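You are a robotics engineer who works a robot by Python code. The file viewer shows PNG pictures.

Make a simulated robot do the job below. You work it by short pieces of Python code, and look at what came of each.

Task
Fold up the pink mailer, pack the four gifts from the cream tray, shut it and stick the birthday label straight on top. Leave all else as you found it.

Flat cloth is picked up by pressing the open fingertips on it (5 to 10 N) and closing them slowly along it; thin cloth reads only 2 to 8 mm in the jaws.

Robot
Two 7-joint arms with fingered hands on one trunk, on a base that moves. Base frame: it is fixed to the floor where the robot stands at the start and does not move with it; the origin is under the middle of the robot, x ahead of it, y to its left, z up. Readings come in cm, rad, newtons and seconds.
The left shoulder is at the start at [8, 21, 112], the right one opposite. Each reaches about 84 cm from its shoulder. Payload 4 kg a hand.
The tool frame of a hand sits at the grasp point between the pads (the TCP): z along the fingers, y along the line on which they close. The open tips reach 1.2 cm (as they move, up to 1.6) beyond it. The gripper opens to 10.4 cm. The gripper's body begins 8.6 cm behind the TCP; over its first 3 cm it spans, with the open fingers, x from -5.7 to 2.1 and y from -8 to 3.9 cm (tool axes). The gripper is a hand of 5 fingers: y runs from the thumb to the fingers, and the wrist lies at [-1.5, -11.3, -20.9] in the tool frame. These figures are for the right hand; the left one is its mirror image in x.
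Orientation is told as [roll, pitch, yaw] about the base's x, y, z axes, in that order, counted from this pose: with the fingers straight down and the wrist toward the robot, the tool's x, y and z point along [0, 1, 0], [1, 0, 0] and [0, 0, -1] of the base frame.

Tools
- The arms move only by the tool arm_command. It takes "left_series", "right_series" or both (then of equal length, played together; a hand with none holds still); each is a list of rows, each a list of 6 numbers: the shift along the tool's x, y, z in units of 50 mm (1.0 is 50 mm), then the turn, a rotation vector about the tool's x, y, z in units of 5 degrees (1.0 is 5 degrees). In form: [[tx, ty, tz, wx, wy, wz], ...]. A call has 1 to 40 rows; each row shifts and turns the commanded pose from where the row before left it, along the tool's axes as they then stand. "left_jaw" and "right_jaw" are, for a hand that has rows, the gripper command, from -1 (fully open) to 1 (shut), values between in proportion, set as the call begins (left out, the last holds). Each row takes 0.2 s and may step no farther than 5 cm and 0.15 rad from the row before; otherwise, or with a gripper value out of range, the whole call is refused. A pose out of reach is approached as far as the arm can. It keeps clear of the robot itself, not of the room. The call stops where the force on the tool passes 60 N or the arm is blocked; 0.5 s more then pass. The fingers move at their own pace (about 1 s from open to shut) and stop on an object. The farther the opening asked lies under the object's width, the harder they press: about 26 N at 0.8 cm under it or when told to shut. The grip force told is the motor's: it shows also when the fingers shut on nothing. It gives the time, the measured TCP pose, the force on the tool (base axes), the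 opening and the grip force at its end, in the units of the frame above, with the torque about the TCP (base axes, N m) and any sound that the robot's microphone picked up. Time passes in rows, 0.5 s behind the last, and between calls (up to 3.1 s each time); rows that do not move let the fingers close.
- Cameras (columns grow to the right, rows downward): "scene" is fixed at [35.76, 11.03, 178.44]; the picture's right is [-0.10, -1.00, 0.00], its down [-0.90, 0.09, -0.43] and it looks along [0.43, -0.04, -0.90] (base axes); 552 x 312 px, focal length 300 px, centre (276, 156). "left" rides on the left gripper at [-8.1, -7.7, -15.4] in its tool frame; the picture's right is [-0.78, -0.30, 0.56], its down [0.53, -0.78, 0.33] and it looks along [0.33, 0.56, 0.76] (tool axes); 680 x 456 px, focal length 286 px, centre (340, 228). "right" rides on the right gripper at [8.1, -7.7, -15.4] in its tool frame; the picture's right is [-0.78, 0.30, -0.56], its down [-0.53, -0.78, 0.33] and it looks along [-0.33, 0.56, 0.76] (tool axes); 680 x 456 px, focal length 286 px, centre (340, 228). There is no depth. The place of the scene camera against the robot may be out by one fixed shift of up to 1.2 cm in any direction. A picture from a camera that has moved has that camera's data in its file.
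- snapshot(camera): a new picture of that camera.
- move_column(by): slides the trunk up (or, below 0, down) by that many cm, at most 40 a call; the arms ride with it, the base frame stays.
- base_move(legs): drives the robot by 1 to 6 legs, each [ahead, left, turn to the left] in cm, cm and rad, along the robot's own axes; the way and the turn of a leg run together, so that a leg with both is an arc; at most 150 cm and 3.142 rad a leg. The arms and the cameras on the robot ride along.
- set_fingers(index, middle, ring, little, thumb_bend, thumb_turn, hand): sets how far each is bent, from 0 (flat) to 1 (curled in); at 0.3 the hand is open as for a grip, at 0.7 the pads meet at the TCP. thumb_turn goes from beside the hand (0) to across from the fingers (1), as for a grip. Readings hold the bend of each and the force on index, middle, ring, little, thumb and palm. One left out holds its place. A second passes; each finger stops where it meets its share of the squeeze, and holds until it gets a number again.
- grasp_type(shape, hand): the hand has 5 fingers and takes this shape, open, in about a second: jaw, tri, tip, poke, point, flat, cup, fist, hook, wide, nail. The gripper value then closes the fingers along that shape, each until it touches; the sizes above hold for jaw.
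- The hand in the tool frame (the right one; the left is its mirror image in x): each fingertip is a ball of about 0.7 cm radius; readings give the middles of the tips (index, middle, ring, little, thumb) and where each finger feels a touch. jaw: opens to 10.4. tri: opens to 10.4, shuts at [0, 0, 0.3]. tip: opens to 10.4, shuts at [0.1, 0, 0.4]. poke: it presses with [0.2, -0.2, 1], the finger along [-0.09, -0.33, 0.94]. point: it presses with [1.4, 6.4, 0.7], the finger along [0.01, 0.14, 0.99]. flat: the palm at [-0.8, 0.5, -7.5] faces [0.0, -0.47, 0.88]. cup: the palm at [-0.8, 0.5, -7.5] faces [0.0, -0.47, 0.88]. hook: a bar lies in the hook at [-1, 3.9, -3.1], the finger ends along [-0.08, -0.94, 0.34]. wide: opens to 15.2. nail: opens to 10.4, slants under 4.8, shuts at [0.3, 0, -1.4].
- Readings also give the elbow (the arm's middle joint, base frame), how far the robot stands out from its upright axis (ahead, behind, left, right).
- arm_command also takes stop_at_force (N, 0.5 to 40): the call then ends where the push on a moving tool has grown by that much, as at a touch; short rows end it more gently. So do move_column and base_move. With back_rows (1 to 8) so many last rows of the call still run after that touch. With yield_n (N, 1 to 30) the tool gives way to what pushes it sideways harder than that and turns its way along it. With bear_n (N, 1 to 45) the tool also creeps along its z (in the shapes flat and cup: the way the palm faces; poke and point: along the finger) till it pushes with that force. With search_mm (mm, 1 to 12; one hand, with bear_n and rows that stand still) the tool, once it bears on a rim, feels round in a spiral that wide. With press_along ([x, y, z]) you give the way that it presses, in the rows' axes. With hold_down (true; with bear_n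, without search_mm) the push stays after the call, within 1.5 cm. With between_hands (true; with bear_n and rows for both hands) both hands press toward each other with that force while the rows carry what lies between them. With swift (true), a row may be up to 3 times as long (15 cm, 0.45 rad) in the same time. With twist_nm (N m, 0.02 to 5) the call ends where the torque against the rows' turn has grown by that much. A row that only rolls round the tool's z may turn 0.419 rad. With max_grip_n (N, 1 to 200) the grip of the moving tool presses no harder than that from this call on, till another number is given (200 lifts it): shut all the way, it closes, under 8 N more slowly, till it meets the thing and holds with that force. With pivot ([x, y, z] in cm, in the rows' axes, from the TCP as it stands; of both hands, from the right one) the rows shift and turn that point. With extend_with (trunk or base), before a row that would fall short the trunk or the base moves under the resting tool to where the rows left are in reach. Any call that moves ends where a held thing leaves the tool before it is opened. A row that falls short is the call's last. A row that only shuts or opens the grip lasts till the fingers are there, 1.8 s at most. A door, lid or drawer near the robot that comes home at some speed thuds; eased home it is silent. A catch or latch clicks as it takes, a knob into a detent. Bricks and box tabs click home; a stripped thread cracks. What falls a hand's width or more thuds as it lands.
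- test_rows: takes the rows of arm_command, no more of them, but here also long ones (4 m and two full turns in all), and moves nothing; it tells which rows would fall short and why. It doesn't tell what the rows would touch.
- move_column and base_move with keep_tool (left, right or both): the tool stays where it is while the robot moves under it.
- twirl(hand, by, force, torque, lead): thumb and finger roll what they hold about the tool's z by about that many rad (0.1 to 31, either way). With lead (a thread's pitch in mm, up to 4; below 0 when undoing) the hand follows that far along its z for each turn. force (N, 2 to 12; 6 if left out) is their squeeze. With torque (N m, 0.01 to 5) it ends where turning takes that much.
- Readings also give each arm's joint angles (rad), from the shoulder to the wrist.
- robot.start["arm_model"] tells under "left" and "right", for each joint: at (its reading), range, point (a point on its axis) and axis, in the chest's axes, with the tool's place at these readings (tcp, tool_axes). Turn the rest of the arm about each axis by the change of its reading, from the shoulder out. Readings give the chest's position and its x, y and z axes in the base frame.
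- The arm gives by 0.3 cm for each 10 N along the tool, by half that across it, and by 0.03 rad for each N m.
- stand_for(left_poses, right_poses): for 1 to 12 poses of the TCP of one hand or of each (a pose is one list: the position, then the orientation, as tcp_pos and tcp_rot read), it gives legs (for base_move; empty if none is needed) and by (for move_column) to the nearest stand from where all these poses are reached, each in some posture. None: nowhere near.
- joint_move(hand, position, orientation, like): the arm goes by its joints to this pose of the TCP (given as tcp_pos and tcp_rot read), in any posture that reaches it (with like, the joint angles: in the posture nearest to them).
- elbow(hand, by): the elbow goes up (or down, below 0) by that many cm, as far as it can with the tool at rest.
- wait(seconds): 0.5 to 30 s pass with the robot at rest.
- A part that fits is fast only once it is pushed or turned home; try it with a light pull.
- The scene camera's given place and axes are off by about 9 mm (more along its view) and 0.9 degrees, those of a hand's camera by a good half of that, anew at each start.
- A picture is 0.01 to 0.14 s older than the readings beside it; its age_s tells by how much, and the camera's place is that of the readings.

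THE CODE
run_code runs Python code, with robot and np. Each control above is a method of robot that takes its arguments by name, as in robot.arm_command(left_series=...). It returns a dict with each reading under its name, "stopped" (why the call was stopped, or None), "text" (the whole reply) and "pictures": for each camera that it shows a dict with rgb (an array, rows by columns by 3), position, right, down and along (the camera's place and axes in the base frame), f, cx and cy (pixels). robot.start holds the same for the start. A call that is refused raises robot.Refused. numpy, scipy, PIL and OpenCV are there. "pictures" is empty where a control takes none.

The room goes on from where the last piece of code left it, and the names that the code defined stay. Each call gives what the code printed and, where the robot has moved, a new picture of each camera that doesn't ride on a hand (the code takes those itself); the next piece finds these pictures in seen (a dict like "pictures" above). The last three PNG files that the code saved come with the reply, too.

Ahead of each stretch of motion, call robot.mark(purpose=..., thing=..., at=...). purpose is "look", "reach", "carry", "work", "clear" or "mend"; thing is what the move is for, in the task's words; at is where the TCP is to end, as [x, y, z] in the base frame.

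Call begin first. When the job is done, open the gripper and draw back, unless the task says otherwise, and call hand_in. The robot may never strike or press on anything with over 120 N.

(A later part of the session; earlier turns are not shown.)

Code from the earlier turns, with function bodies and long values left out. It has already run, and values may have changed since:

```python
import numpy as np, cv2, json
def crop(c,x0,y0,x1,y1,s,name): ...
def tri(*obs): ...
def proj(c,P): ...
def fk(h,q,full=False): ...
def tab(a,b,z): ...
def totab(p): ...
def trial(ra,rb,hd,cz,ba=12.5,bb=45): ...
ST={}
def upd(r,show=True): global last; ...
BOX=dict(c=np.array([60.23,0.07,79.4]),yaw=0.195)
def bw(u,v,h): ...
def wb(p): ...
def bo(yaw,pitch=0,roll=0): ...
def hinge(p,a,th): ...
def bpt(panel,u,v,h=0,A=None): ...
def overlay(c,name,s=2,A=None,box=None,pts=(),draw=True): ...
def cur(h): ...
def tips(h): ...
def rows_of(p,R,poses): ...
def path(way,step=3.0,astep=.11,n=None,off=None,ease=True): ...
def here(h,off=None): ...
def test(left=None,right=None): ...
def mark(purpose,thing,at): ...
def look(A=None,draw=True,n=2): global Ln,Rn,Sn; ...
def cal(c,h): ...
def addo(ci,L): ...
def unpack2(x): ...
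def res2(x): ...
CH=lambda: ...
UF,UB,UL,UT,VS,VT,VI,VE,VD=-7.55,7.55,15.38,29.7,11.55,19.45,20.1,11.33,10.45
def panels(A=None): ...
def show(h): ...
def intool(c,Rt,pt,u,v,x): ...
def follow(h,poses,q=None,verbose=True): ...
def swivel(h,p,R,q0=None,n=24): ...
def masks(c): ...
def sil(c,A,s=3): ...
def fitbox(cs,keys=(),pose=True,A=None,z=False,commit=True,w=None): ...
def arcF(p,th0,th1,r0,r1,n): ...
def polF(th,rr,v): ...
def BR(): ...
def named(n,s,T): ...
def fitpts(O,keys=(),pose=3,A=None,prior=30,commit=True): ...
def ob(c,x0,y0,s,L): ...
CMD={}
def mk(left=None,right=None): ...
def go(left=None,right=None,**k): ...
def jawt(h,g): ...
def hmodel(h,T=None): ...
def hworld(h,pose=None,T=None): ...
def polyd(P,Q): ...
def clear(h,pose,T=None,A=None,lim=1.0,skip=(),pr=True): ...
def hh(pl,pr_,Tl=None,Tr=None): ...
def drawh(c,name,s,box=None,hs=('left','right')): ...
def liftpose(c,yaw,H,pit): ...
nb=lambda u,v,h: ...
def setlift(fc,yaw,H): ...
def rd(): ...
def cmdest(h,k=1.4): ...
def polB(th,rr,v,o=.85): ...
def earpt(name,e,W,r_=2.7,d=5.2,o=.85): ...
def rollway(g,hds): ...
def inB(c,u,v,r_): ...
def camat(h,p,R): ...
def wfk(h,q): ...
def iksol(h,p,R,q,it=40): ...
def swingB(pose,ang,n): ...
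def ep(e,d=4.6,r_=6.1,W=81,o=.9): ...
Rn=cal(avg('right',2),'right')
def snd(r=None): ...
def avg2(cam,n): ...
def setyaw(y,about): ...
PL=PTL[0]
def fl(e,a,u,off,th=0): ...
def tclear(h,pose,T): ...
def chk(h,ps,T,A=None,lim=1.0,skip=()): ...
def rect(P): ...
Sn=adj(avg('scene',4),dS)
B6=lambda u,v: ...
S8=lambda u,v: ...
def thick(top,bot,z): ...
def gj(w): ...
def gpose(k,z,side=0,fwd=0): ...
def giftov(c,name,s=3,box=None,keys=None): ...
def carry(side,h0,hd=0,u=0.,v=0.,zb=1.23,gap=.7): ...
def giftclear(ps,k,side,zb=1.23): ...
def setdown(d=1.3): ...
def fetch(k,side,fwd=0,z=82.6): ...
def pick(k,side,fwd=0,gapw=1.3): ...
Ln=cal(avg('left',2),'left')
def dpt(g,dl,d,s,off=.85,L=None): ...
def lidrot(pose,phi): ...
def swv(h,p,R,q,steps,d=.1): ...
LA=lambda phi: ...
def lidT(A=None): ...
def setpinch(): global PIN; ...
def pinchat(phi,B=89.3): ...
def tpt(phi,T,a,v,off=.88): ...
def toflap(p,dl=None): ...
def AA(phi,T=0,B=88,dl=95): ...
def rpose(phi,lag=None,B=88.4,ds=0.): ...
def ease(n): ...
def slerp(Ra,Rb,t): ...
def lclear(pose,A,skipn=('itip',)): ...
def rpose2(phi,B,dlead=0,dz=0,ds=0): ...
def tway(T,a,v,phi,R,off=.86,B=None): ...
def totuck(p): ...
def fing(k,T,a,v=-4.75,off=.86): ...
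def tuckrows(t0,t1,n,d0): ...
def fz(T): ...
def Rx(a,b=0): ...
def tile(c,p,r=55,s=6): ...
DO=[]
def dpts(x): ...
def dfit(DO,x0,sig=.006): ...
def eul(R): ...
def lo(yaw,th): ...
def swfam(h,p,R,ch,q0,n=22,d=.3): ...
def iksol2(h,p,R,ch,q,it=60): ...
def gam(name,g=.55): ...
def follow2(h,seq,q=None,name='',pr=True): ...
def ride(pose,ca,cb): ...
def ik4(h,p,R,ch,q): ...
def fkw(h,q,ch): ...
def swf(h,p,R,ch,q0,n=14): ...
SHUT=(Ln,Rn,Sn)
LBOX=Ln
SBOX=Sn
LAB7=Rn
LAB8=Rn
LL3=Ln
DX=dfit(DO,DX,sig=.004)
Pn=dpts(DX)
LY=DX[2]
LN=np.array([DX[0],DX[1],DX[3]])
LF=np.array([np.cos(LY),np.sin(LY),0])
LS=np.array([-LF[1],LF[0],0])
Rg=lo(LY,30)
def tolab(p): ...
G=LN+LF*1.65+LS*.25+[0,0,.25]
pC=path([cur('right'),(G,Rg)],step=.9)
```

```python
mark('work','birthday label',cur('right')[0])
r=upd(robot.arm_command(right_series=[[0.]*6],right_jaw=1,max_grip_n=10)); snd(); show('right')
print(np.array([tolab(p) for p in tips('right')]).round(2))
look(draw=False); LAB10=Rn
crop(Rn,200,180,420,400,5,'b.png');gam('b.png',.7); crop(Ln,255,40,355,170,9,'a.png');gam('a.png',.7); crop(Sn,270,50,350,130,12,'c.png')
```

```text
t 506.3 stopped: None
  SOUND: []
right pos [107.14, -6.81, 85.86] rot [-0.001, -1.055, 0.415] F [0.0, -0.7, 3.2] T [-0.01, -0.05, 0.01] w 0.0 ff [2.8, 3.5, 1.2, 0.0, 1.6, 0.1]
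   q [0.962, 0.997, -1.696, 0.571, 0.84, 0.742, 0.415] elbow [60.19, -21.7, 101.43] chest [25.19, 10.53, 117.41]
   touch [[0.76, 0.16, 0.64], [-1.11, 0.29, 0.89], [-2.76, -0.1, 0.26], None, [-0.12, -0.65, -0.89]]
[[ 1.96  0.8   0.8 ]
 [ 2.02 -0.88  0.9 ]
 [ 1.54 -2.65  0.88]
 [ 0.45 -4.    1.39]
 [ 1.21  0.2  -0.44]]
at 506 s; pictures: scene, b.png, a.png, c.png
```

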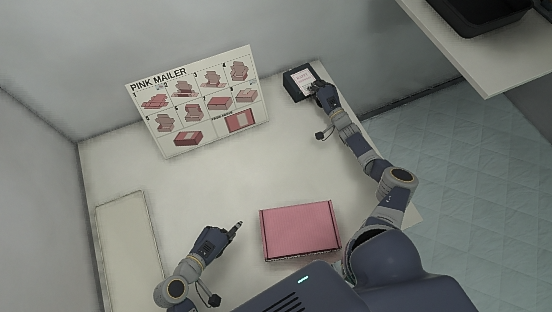

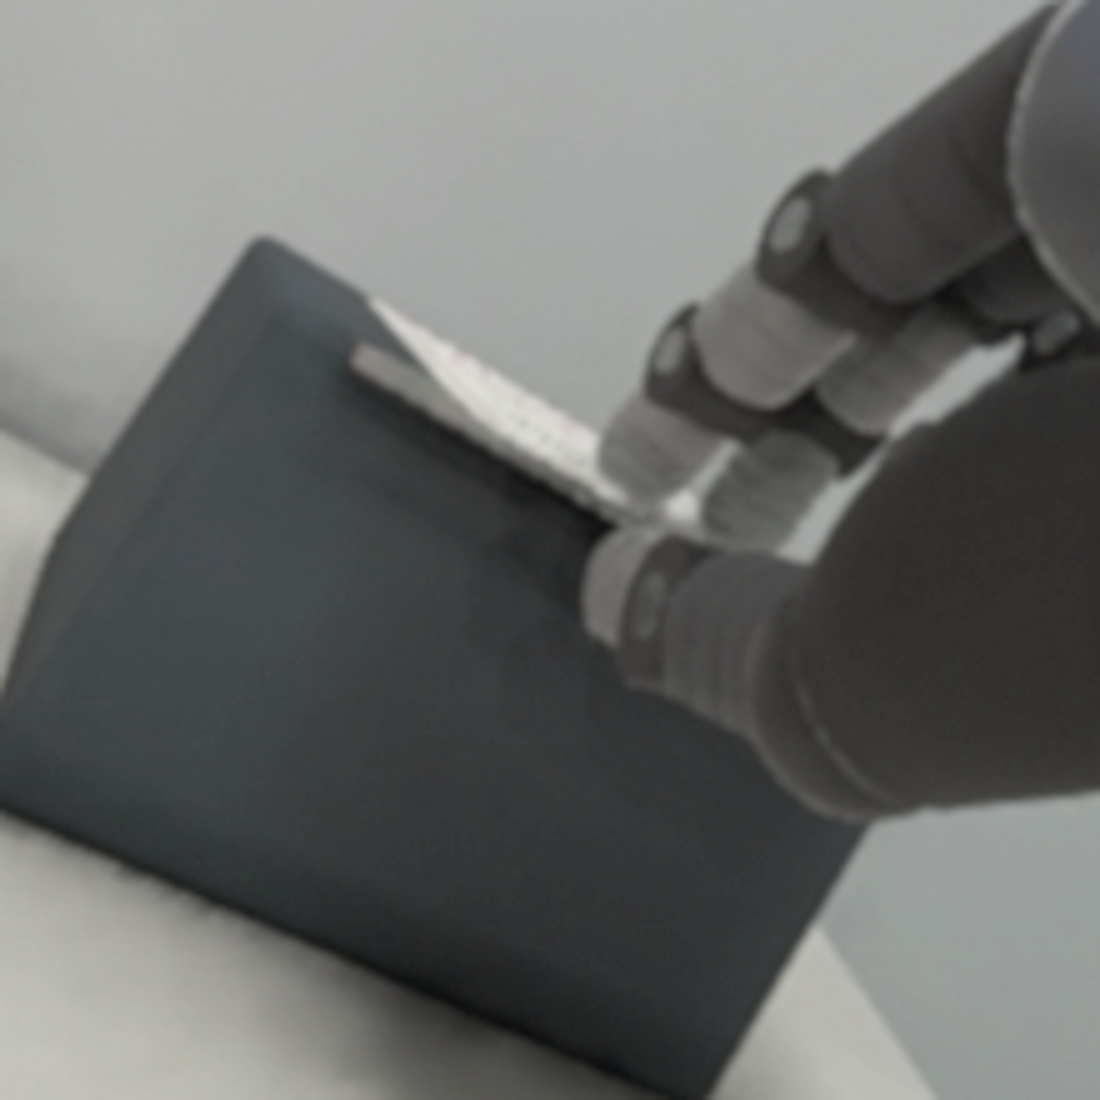

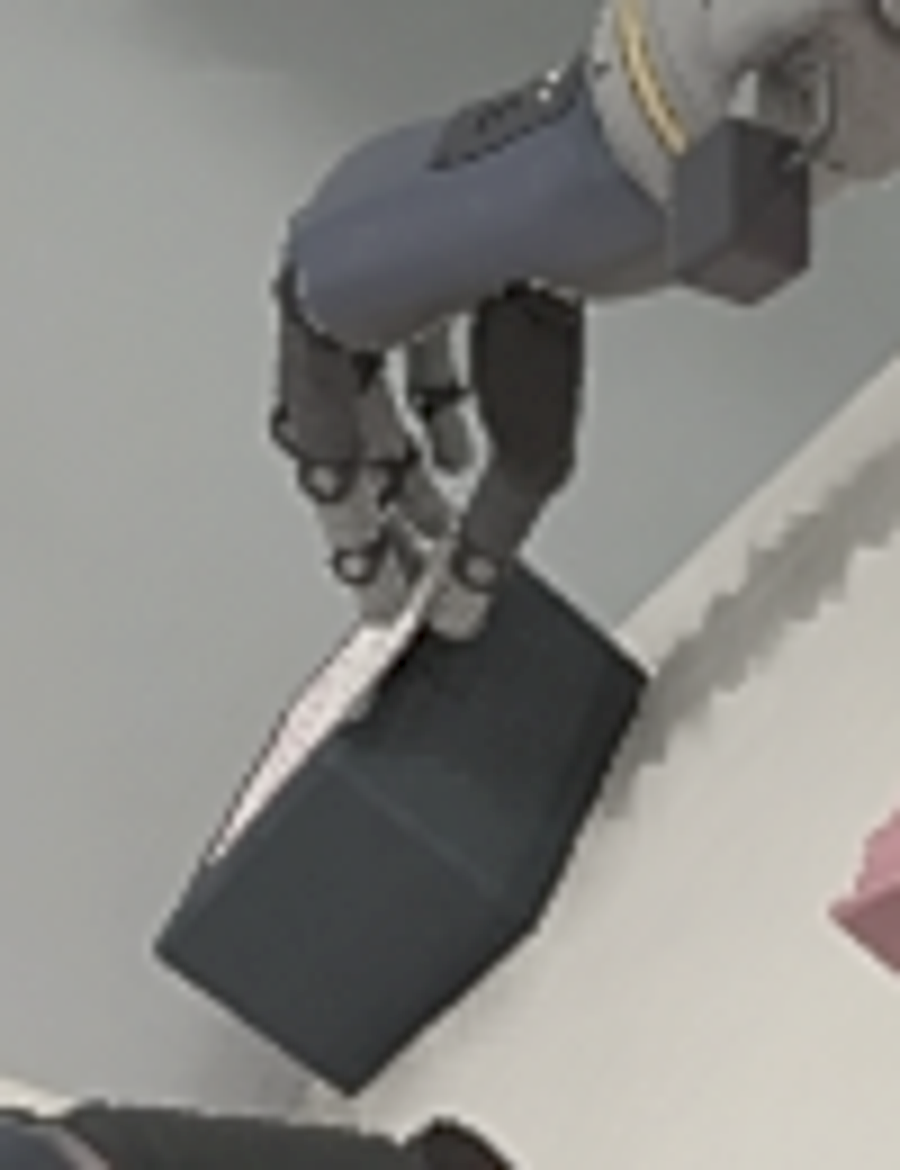

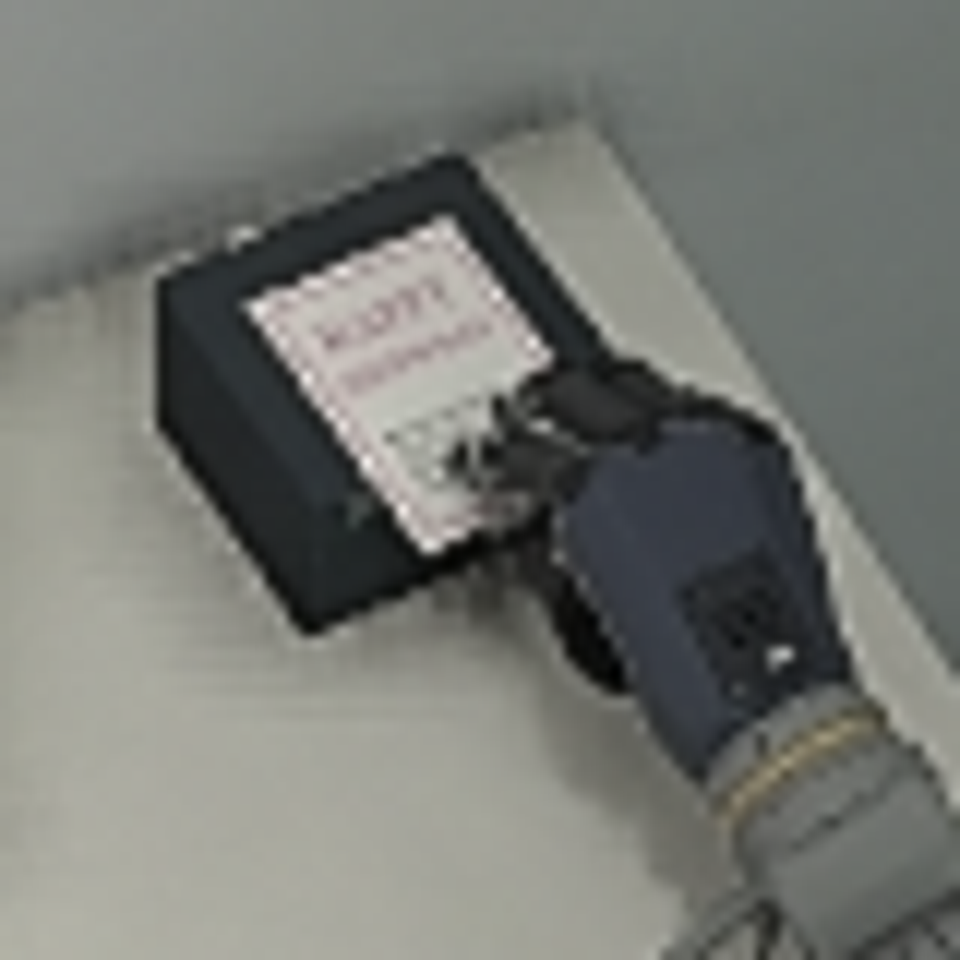

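```python
p,R=cur('right'); CMD['right']=(p-[0,0,.1],R)
pD=path([(p,R),(p+LF*.7+[0,0,3.0],R)],n=7)
mark('work','birthday label',pD[-1][0])
r=go(right=pD,stop_at_force=9); snd()
print(np.array([tolab(p) for p in tips('right')]).round(2))
look(draw=False); LAB11=Rn
crop(Rn,200,180,420,400,5,'b.png');gam('b.png',.7); crop(Ln,255,40,355,170,9,'a.png');gam('a.png',.7); crop(Sn,270,50,350,130,12,'c.png')
```

```text
t 508.2 stopped: None
right pos [108.17, -6.39, 88.62] rot [-0.002, -1.051, 0.416] F [-0.9, 1.2, -0.8] T [-0.02, 0.0, 0.03] w 0.0 ff [4.4, 2.7, 0.0, 0.0, 7.8, 0.0]
   q [0.99, 1.042, -1.676, 0.654, 0.838, 0.661, 0.414] elbow [59.92, -22.51, 102.6] chest [25.27, 10.52, 117.4]
   touch [[0.62, -0.01, 0.3], [-1.14, -0.1, 0.24], None, None, [0.07, -0.11, 0.27]]
   box [ 52.57 -13.61  10.39] miss [ 0.39  0.14 -0.24] 0.004
  SOUND: []
[[ 2.97  0.75  3.44]
 [ 3.01 -0.88  3.44]
 [ 2.49 -2.51  3.51]
 [ 1.58 -3.98  3.98]
 [ 2.32  0.18  2.59]]
at 508 s; pictures: scene, b.png, a.png, c.png
```

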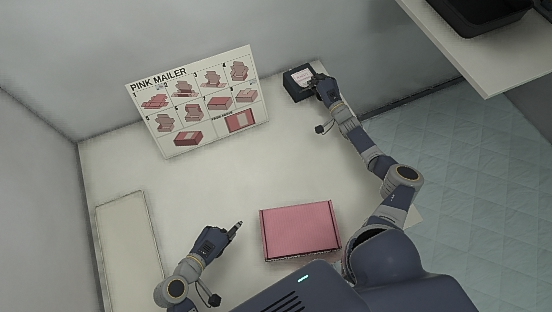

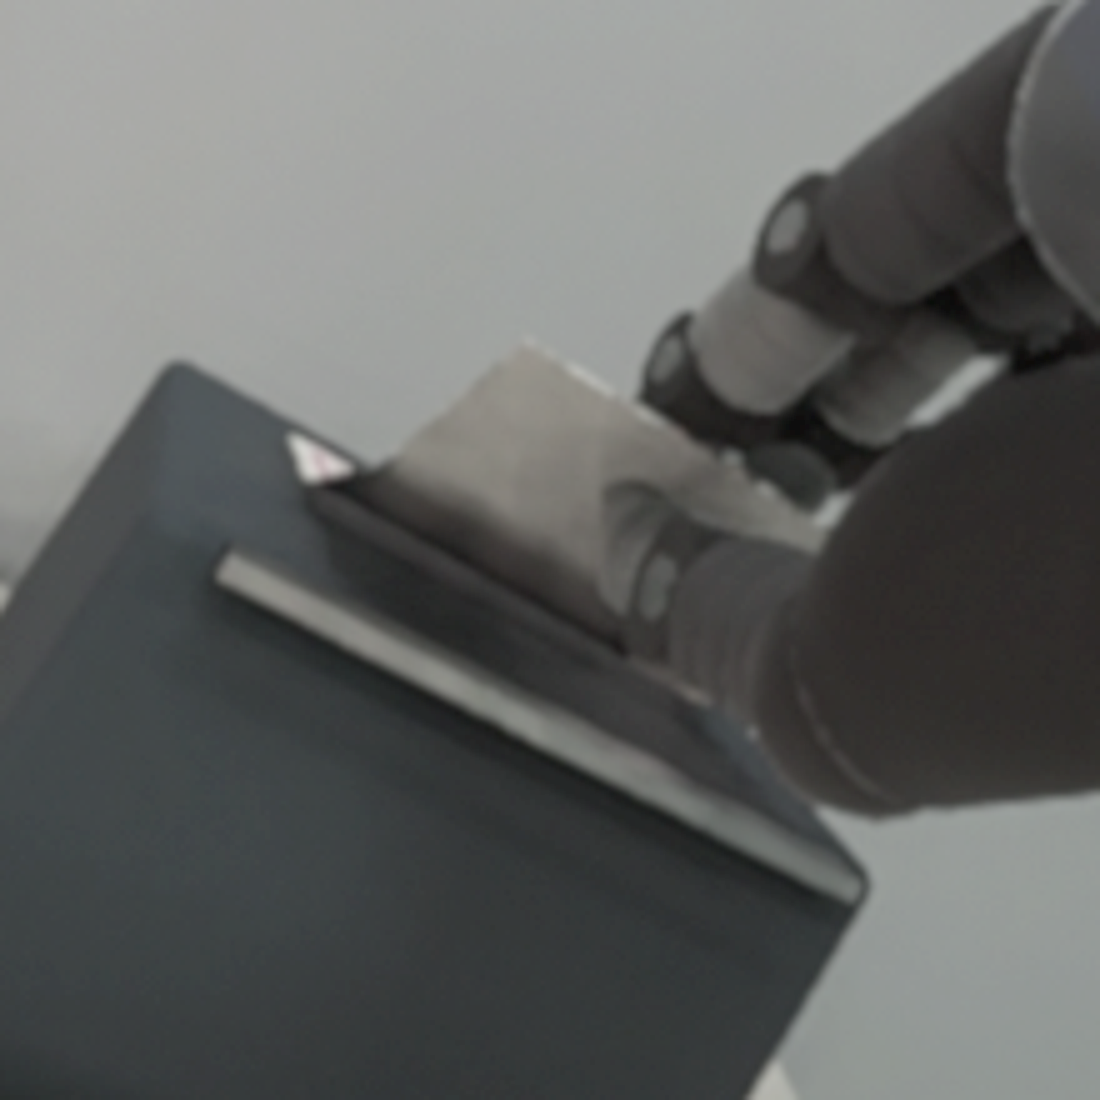

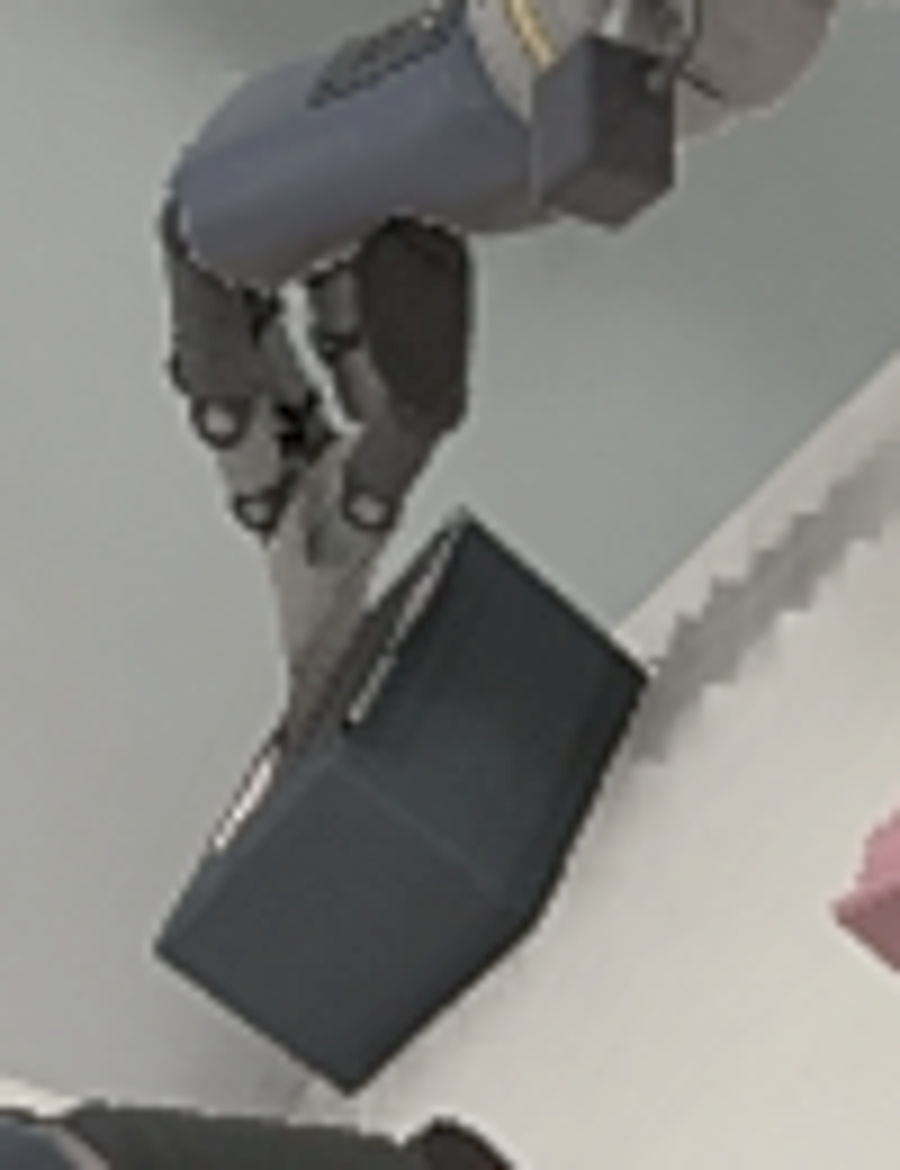

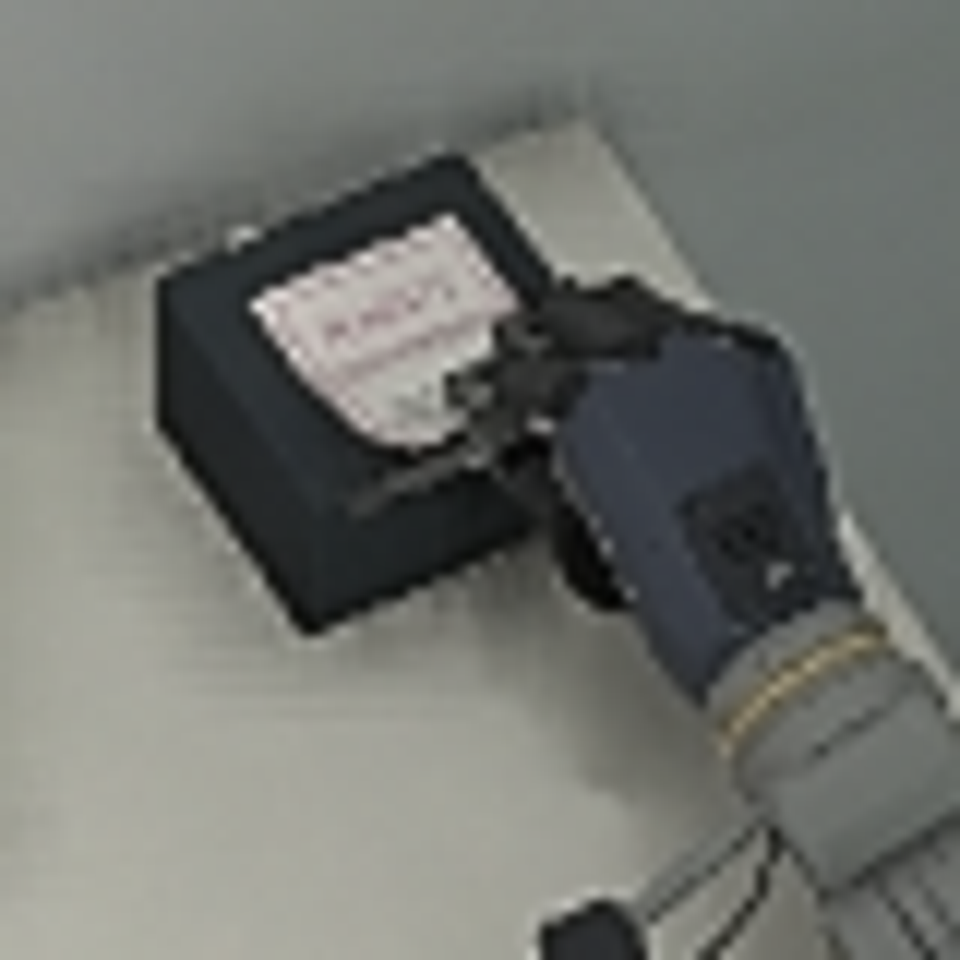

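```python
p,R=cur('right')
pD=path([(p,R),(p+LF*.5+[0,0,2.5],R),(p+LF*.3+[0,0,6.5],R)],n=9)
mark('carry','birthday label',pD[-1][0])
r=go(right=pD,stop_at_force=5); snd()
look(draw=False); LAB12=Rn; LL4=Ln; SS4=Sn
crop(Rn,180,180,420,420,5,'b.png');gam('b.png',.7); crop(Ln,235,20,355,170,8,'a.png');gam('a.png',.7); crop(Sn,270,40,350,120,12,'c.png')
```

```text
t 511.2 stopped: None
right pos [108.43, -6.09, 95.2] rot [-0.002, -1.051, 0.416] F [0.7, 0.3, 0.8] T [0.03, 0.0, -0.03] w 0.0 ff [4.5, 2.1, 0.0, 0.0, 7.4, 0.0]
   q [1.084, 1.14, -1.648, 0.876, 0.883, 0.49, 0.37] elbow [59.39, -25.45, 104.89] chest [25.25, 10.59, 117.1]
   touch [[0.58, 0.06, 0.32], [-1.08, -0.07, 0.28], None, None, [-0.05, -0.07, 0.32]]
   box [ 52.84 -13.33  16.97] miss [-0.02  0.18  0.08] 0.0
  SOUND: []
at 511 s; pictures: scene, b.png, a.png, c.png
```

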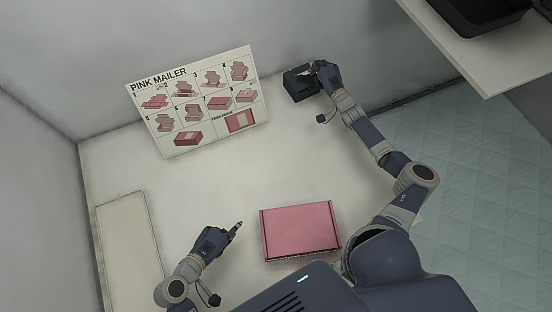

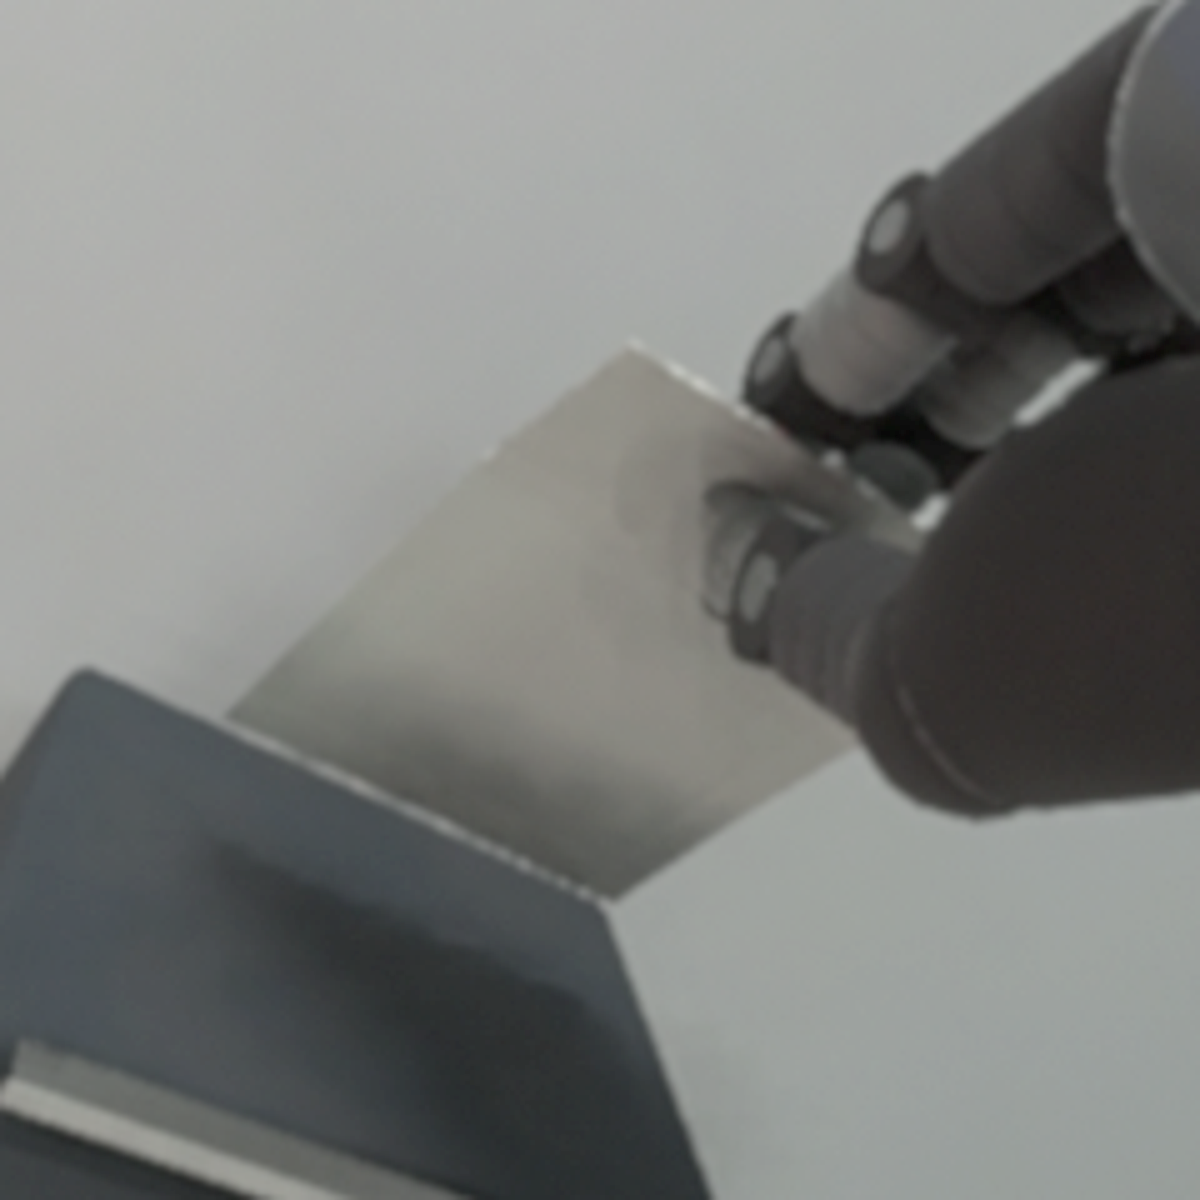

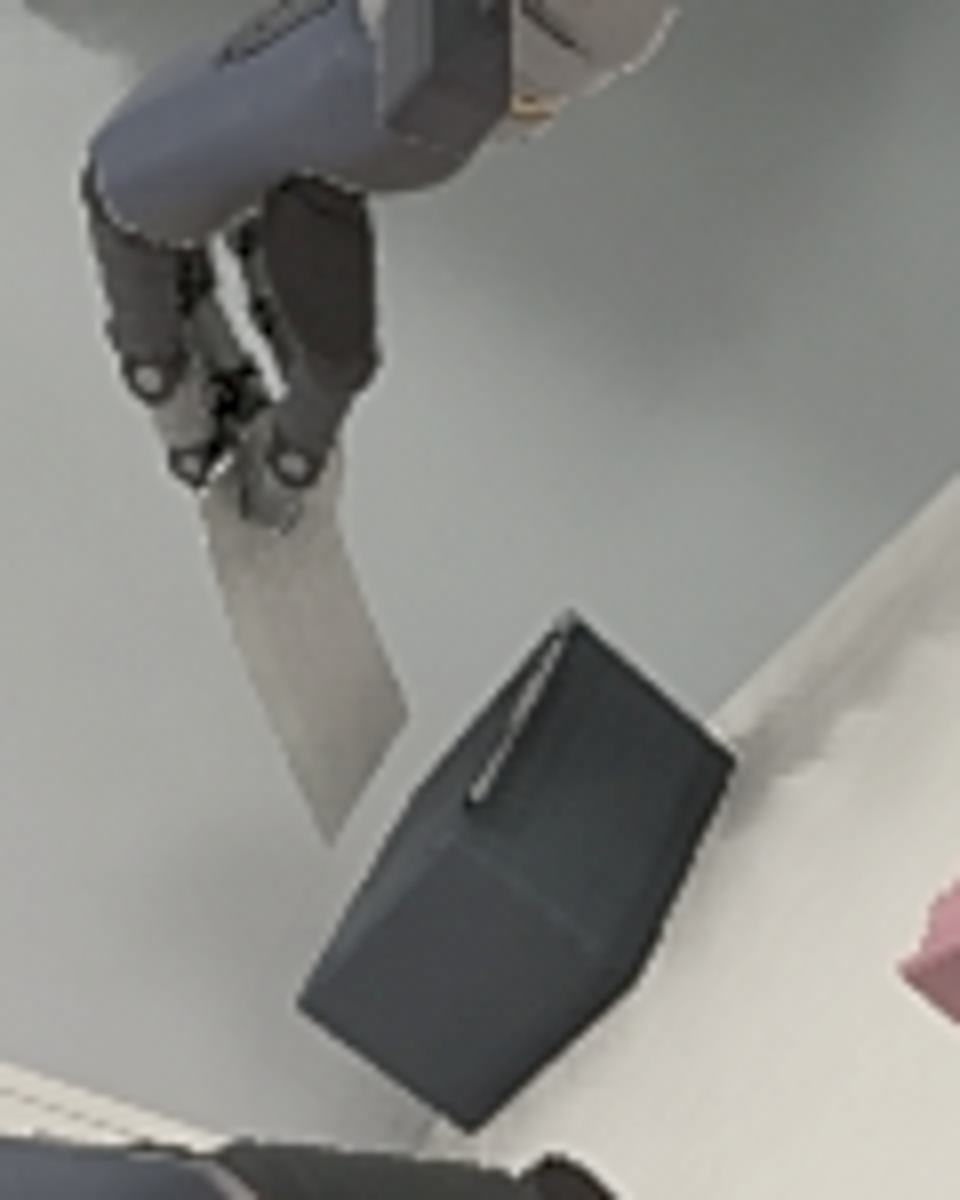

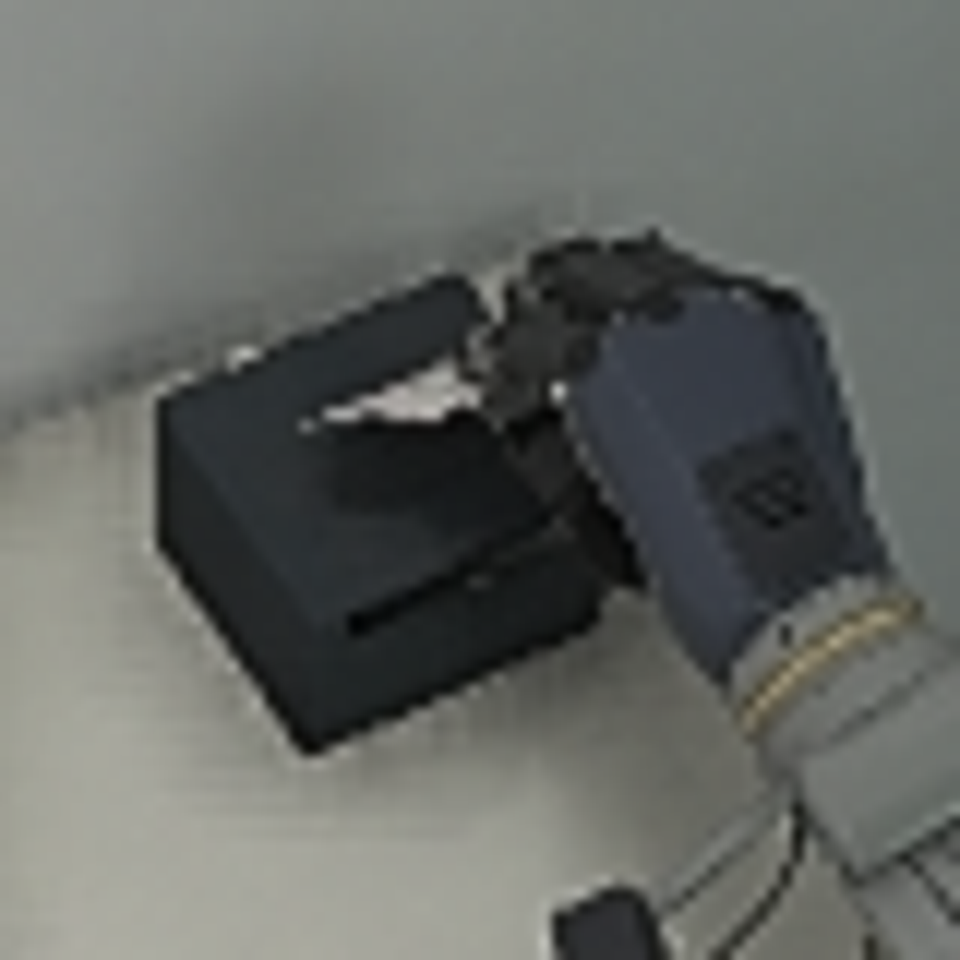

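```python
p,R=cur('right')
def rc(u,v): return (LAB12,180+u/5,180+v/5)
def lc_(u,v): return (LL4,235+u/8,20+v/8)
for nm,obs in dict(FL=(rc(226,716),lc_(330,846),(SS4,270+300/12,40+428/12)),FR=(rc(612,902),lc_(408,714)),NL=(rc(630,345),lc_(201,492))).items():
    q_,e_=tri(*obs); print(nm,q_,e_,'tool',(R.T@(q_-p)).round(2),'lab',(tolab(q_)-tolab(p)).round(2))
crop(LBOX,360,150,600,440,4,'a.png'); crop(SBOX,250,190,350,270,12,'b.png'); crop(Sn,250,190,350,270,12,'c.png')
```

```text
FL [113.    -0.55  87.64] [0.31 0.17 0.39] tool [ 3.24 -3.37  9.32] lab [ 6.39  3.27 -7.56]
FR [115.88  -7.08  87.54] [0.16 0.16] tool [-3.9  -3.46  9.38] lab [ 6.45 -3.86 -7.66]
NL [105.68  -3.44  96.05] [0.15 0.15] tool [ 3.53  0.02 -1.68] lab [-1.47  3.52  0.85]
at 511 s; pictures: a.png, b.png, c.png
```

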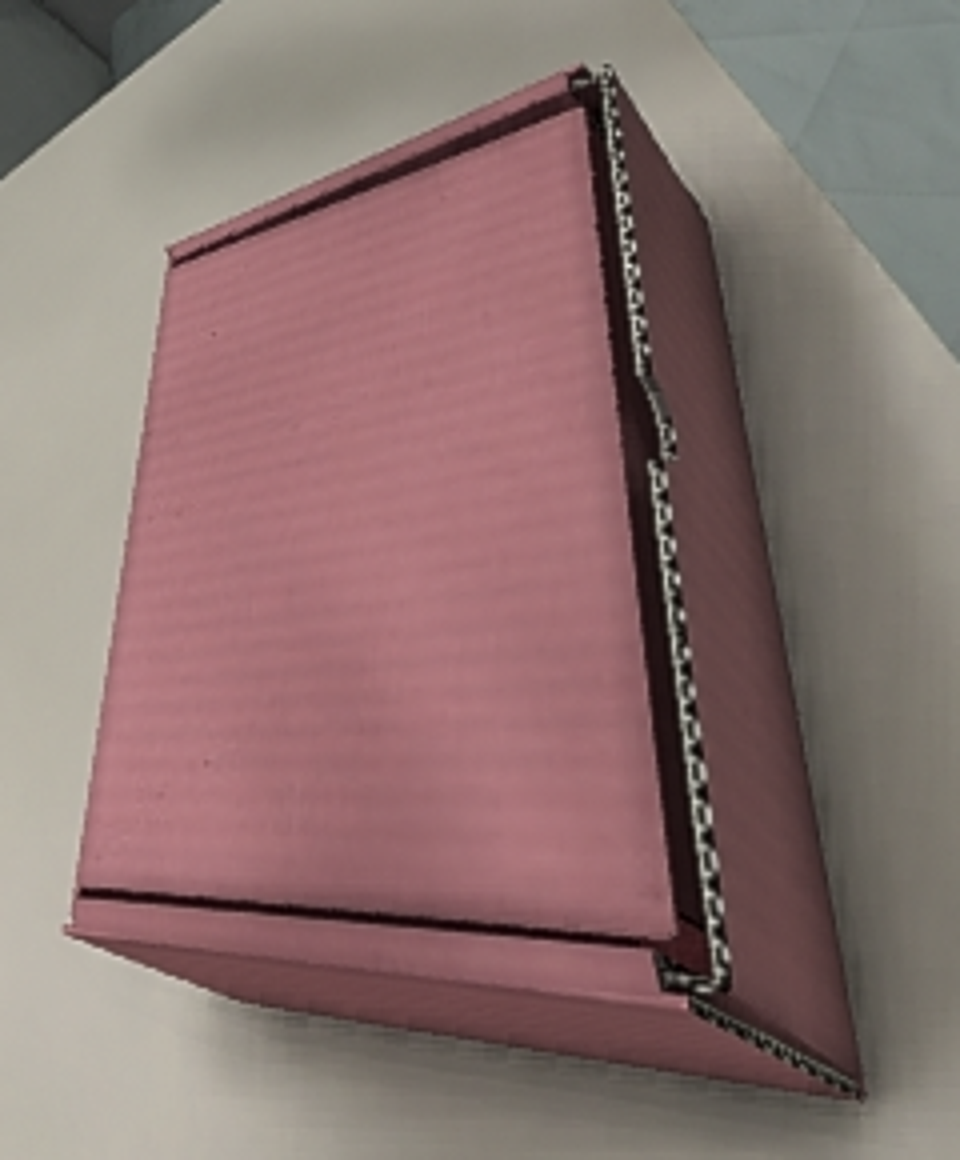

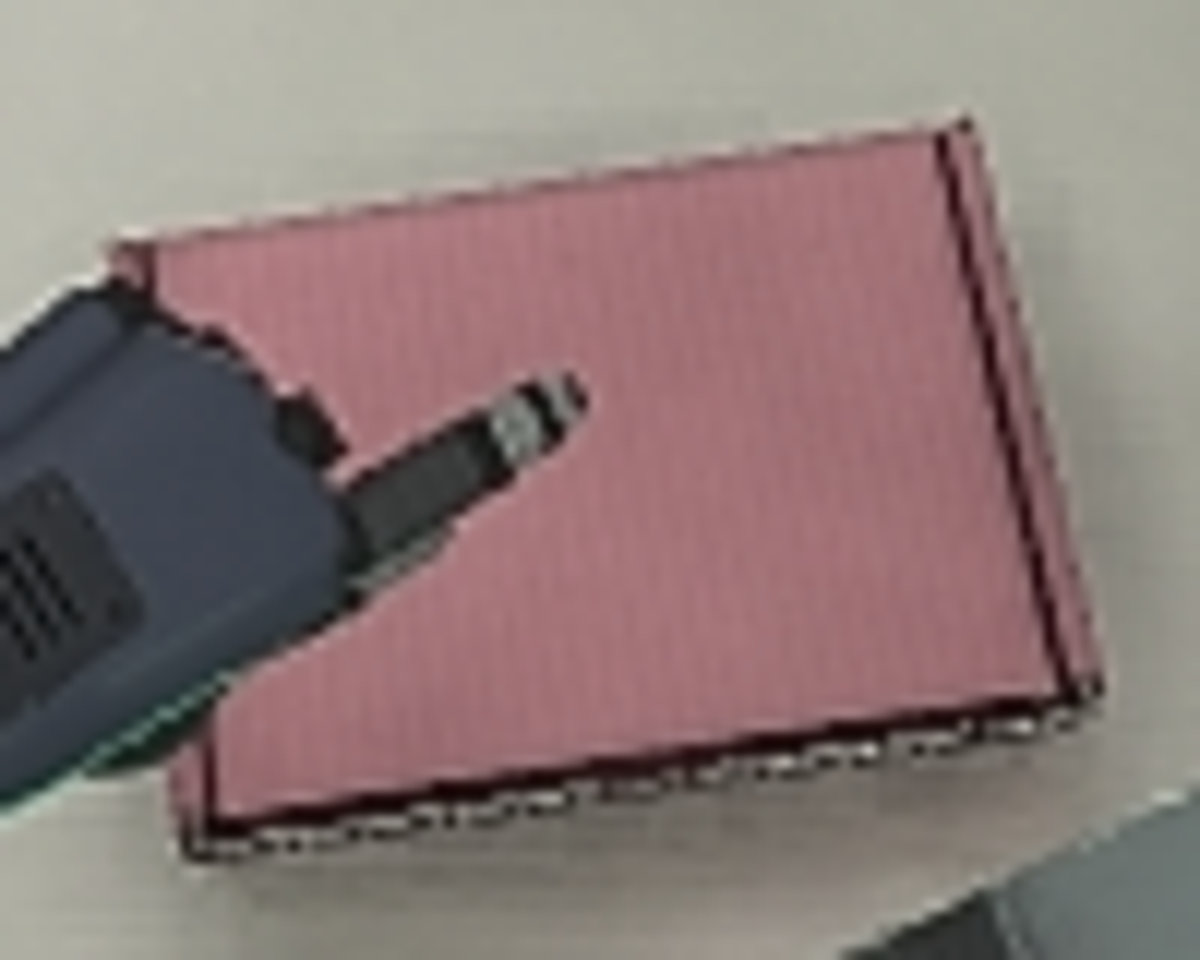

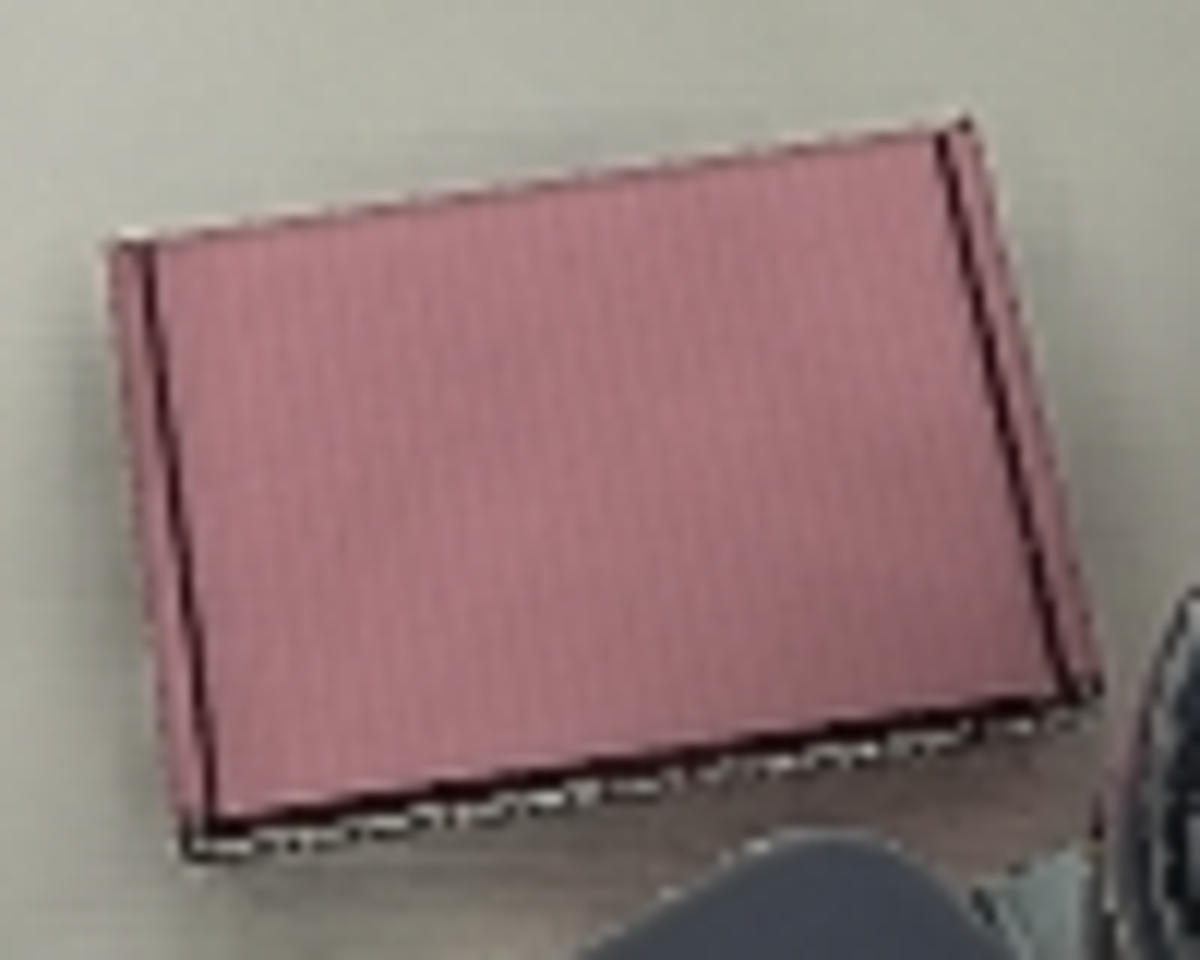

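```python
OB=ob(LBOX,360,150,4,[('tb',1,66,932),('tb',-1,167,249),('tuck',1,675,940),('tuck',-1,584,108),('fw',1,724,985),('fw',-1,605,68),('sf',1,864,1098),('tf',1,688,1002),('tf',-1,585,66),('notch',1,80,895),('fn',-1,645,375),('fn',1,655,465),('sb',1,235,1000)])+ob(Sn,250,190,12,[('tb',1,104,240),('tb',-1,972,118),('tuck',1,218,822),('tuck',-1,1057,686),('fw',1,190,858),('fw',-1,1098,705)])
OB+=ob(SHUT[1],0,0,2,[('fw',1,69,553),('tb',-1,683,574),('tb',1,387,483),('tf',-1,418,745),('sf',1,106,692),('sb',-1,672,712)])
a=fitpts(OB,keys=('B','L','F'),pose=3)
print('lid',wb(bpt('L',UL,0,-.15)).round(2),wb(bpt('L',UT,0,-.15)).round(2))
cN=np.array(CH()); qR=np.array(ST['right_joint angles']); qL=np.array(ST['left_joint angles']); pRn=cur('right'); pLn=cur('left')
Rp=lo(BOX['yaw'],24); Pp=bw(-3.9,-1.7,7.8+2.8); Ph=bw(-1.3,-1.7,7.8+7.3+3.5); TJ1=jawt('right',1)
for back,up in((18,16),(20,12),(22,12),(22,8),(25,8)):
    c3=cN+[-back*np.cos(cN[3]),-back*np.sin(cN[3]),up,0]; print('back',back,'up',up,c3.round(1))
    qh=ik4('right',Ph,Rp,c3,[.1,-.4,-.45,1.5,.65,1.0,-.6])
    follow2('right',[(p,R,c3) for p,R in path([(Ph,Rp),(Pp,Rp),(Pp-BR()[:,0]*6,Rp)],step=1.5)],qh,name=' place')
    PS=[fkw('right',qR+(qh-qR)*t,c3)[0] for t in np.linspace(0,1,9)]
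    print('   joint path',[wb(P_[0]).round(0).tolist() for P_ in PS[::2]],[np.round(eul(P_[1]),1).tolist() for P_ in PS[2:7:2]])
    l0=ride(pLn,cN,c3); Rl3=bo(-70,-15,0); follow2('left',[(p,R,c3) for p,R in path([(l0[0]+l0[1]@PL,l0[1]),(bw(4.8,-1.9,12),Rl3),(bw(4.8,-1.9,8.5),Rl3),(bw(-5.5,-1.9,8.3),Rl3)],off=PL)],qL,name=' press')
```

```text
rms cm 0.19 c [55.03  4.6  78.23] yaw 0.056 tilt deg [0. 0.] {'B': '94+-1', 'L': '87+-2', 'F': '86+-1'}
  worst [('sb', 1, np.float64(0.58)), ('sf', 1, np.float64(0.46)), ('sb', -1, np.float64(0.43)), ('sf', 1, np.float64(0.36))]
lid [ 6.95 -0.    7.96] [-7.36  0.    7.67]
back 18 up 16 [  8.5   4.1 133.1   0.4]
 place right margin 0.66 j2 @12/13 err 0.0 box 13.0 table 11.7 q [ 0.1  -0.5  -0.48  1.17  0.58  1.31 -0.58] el [  8. -18. 108.] wrist rel [ 11.  -9. -46.]
   joint path [[35.0, -19.0, 33.0], [28.0, 1.0, 32.0], [19.0, 8.0, 31.0], [10.0, 7.0, 25.0], [-1.0, -2.0, 19.0]] [[0.5, -1.2, 0.1], [1.1, -1.2, -0.5], [0.9, -1.2, -0.5]]
 press left margin 0.44 j4 @0/17 err 0.0 box 12.9 table 19.0 q [ 0.01  0.28 -0.6   1.21  1.03 -1.04 -1.29] el [ 14.  30. 104.] wrist rel [ 40.   6. -31.]
back 20 up 12 [  6.6   3.4 129.1   0.4]
 place right margin 0.61 j2 @12/13 err 0.0 box 13.0 table 11.7 q [ 0.09 -0.54 -0.46  1.36  0.58  1.18 -0.66] el [  5. -19. 104.] wrist rel [ 13.  -9. -42.]
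   joint path [[33.0, -20.0, 29.0], [26.0, 1.0, 28.0], [17.0, 8.0, 28.0], [8.0, 7.0, 24.0], [-1.0, -2.0, 19.0]] [[0.5, -1.2, 0.1], [1.0, -1.2, -0.5], [0.8, -1.2, -0.5]]
 press left margin 0.44 j4 @0/17 err 0.0 box 12.9 table 18.5 q [ 0.01  0.35 -0.58  1.27  1.01 -1.12 -1.19] el [ 14.  30. 100.] wrist rel [ 42.   6. -27.]
back 22 up 12 [  4.7   2.6 129.1   0.4]
 place right margin 0.66 j2 @12/13 err 0.0 box 13.0 table 11.7 q [ 0.11 -0.49 -0.48  1.35  0.6   1.15 -0.68] el [  5. -19. 103.] wrist rel [ 15.  -9. -42.]
   joint path [[31.0, -21.0, 29.0], [25.0, -1.0, 28.0], [16.0, 7.0, 28.0], [8.0, 6.0, 24.0], [-1.0, -2.0, 19.0]] [[0.4, -1.2, 0.2], [1.0, -1.3, -0.4], [0.8, -1.2, -0.5]]
 press left margin 0.45 j4 @0/17 err 0.0 box 12.9 table 18.7 q [-0.01  0.41 -0.57  1.19  1.05 -1.11 -1.22] el [ 14.  30. 101.] wrist rel [ 44.   6. -27.]
back 22 up 8 [  4.7   2.6 125.1   0.4]
 place right margin 0.59 j2 @12/13 err 0.0 box 13.0 table 11.7 q [ 0.1  -0.56 -0.47  1.53  0.6   1.06 -0.75] el [  3. -20. 101.] wrist rel [ 15.  -9. -38.]
   joint path [[31.0, -21.0, 25.0], [24.0, -0.0, 25.0], [15.0, 8.0, 26.0], [7.0, 6.0, 23.0], [-1.0, -2.0, 19.0]] [[0.4, -1.2, 0.2], [0.9, -1.3, -0.4], [0.8, -1.2, -0.4]]
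 press left margin 0.45 j4 @0/17 err 0.0 box 12.9 table 17.2 q [-0.    0.43 -0.57  1.3   1.02 -1.19 -1.11] el [14. 30. 97.] wrist rel [ 44.   6. -23.]
back 25 up 8 [  1.9   1.5 125.1   0.4]
 place right margin 0.67 j2 @12/13 err 0.0 box 13.0 table 11.7 q [ 0.15 -0.48 -0.49  1.5   0.63  1.01 -0.78] el [  2. -20.  99.] wrist rel [ 18.  -9. -38.]
   joint path [[29.0, -22.0, 25.0], [22.0, -2.0, 25.0], [14.0, 6.0, 26.0], [7.0, 5.0, 23.0], [-1.0, -2.0, 19.0]] [[0.3, -1.2, 0.2], [0.8, -1.3, -0.3], [0.7, -1.2, -0.4]]
 press left margin 0.45 j4 @0/18 err 0.0 box 12.9 table 17.7 q [-0.03  0.52 -0.54  1.17  1.07 -1.18 -1.15] el [14. 29. 98.] wrist rel [ 47.   6. -23.]
at 511 s; pictures: none, as the robot has not moved
```

```python
import inspect
look(draw=False)
print(ST['right_fingertips'], ST['right_gripper_width'], ST['right_finger_force'], ST['left_fingertips'], ST['trunk travel left (down, up)'], ST['stands out'])
```

```text
[[0.65, 0.41, 0.29], [-1.26, 0.46, 0.38], [-2.7, 0.24, -0.1], [-4.19, 0.14, -1.42], [-0.01, -0.63, 0.22]] 0.0 10.2 [[-1.28, 6.34, -0.07], [1.05, -0.74, -5.69], [2.49, -0.94, -6.32], [3.69, -1.02, -6.75], [-1.79, 3.14, -2.74]] [-54.9, 29.1] [73.1, 27.0, 28.9, 53.0]
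at 511 s; pictures: a.png, b.png, c.png
```

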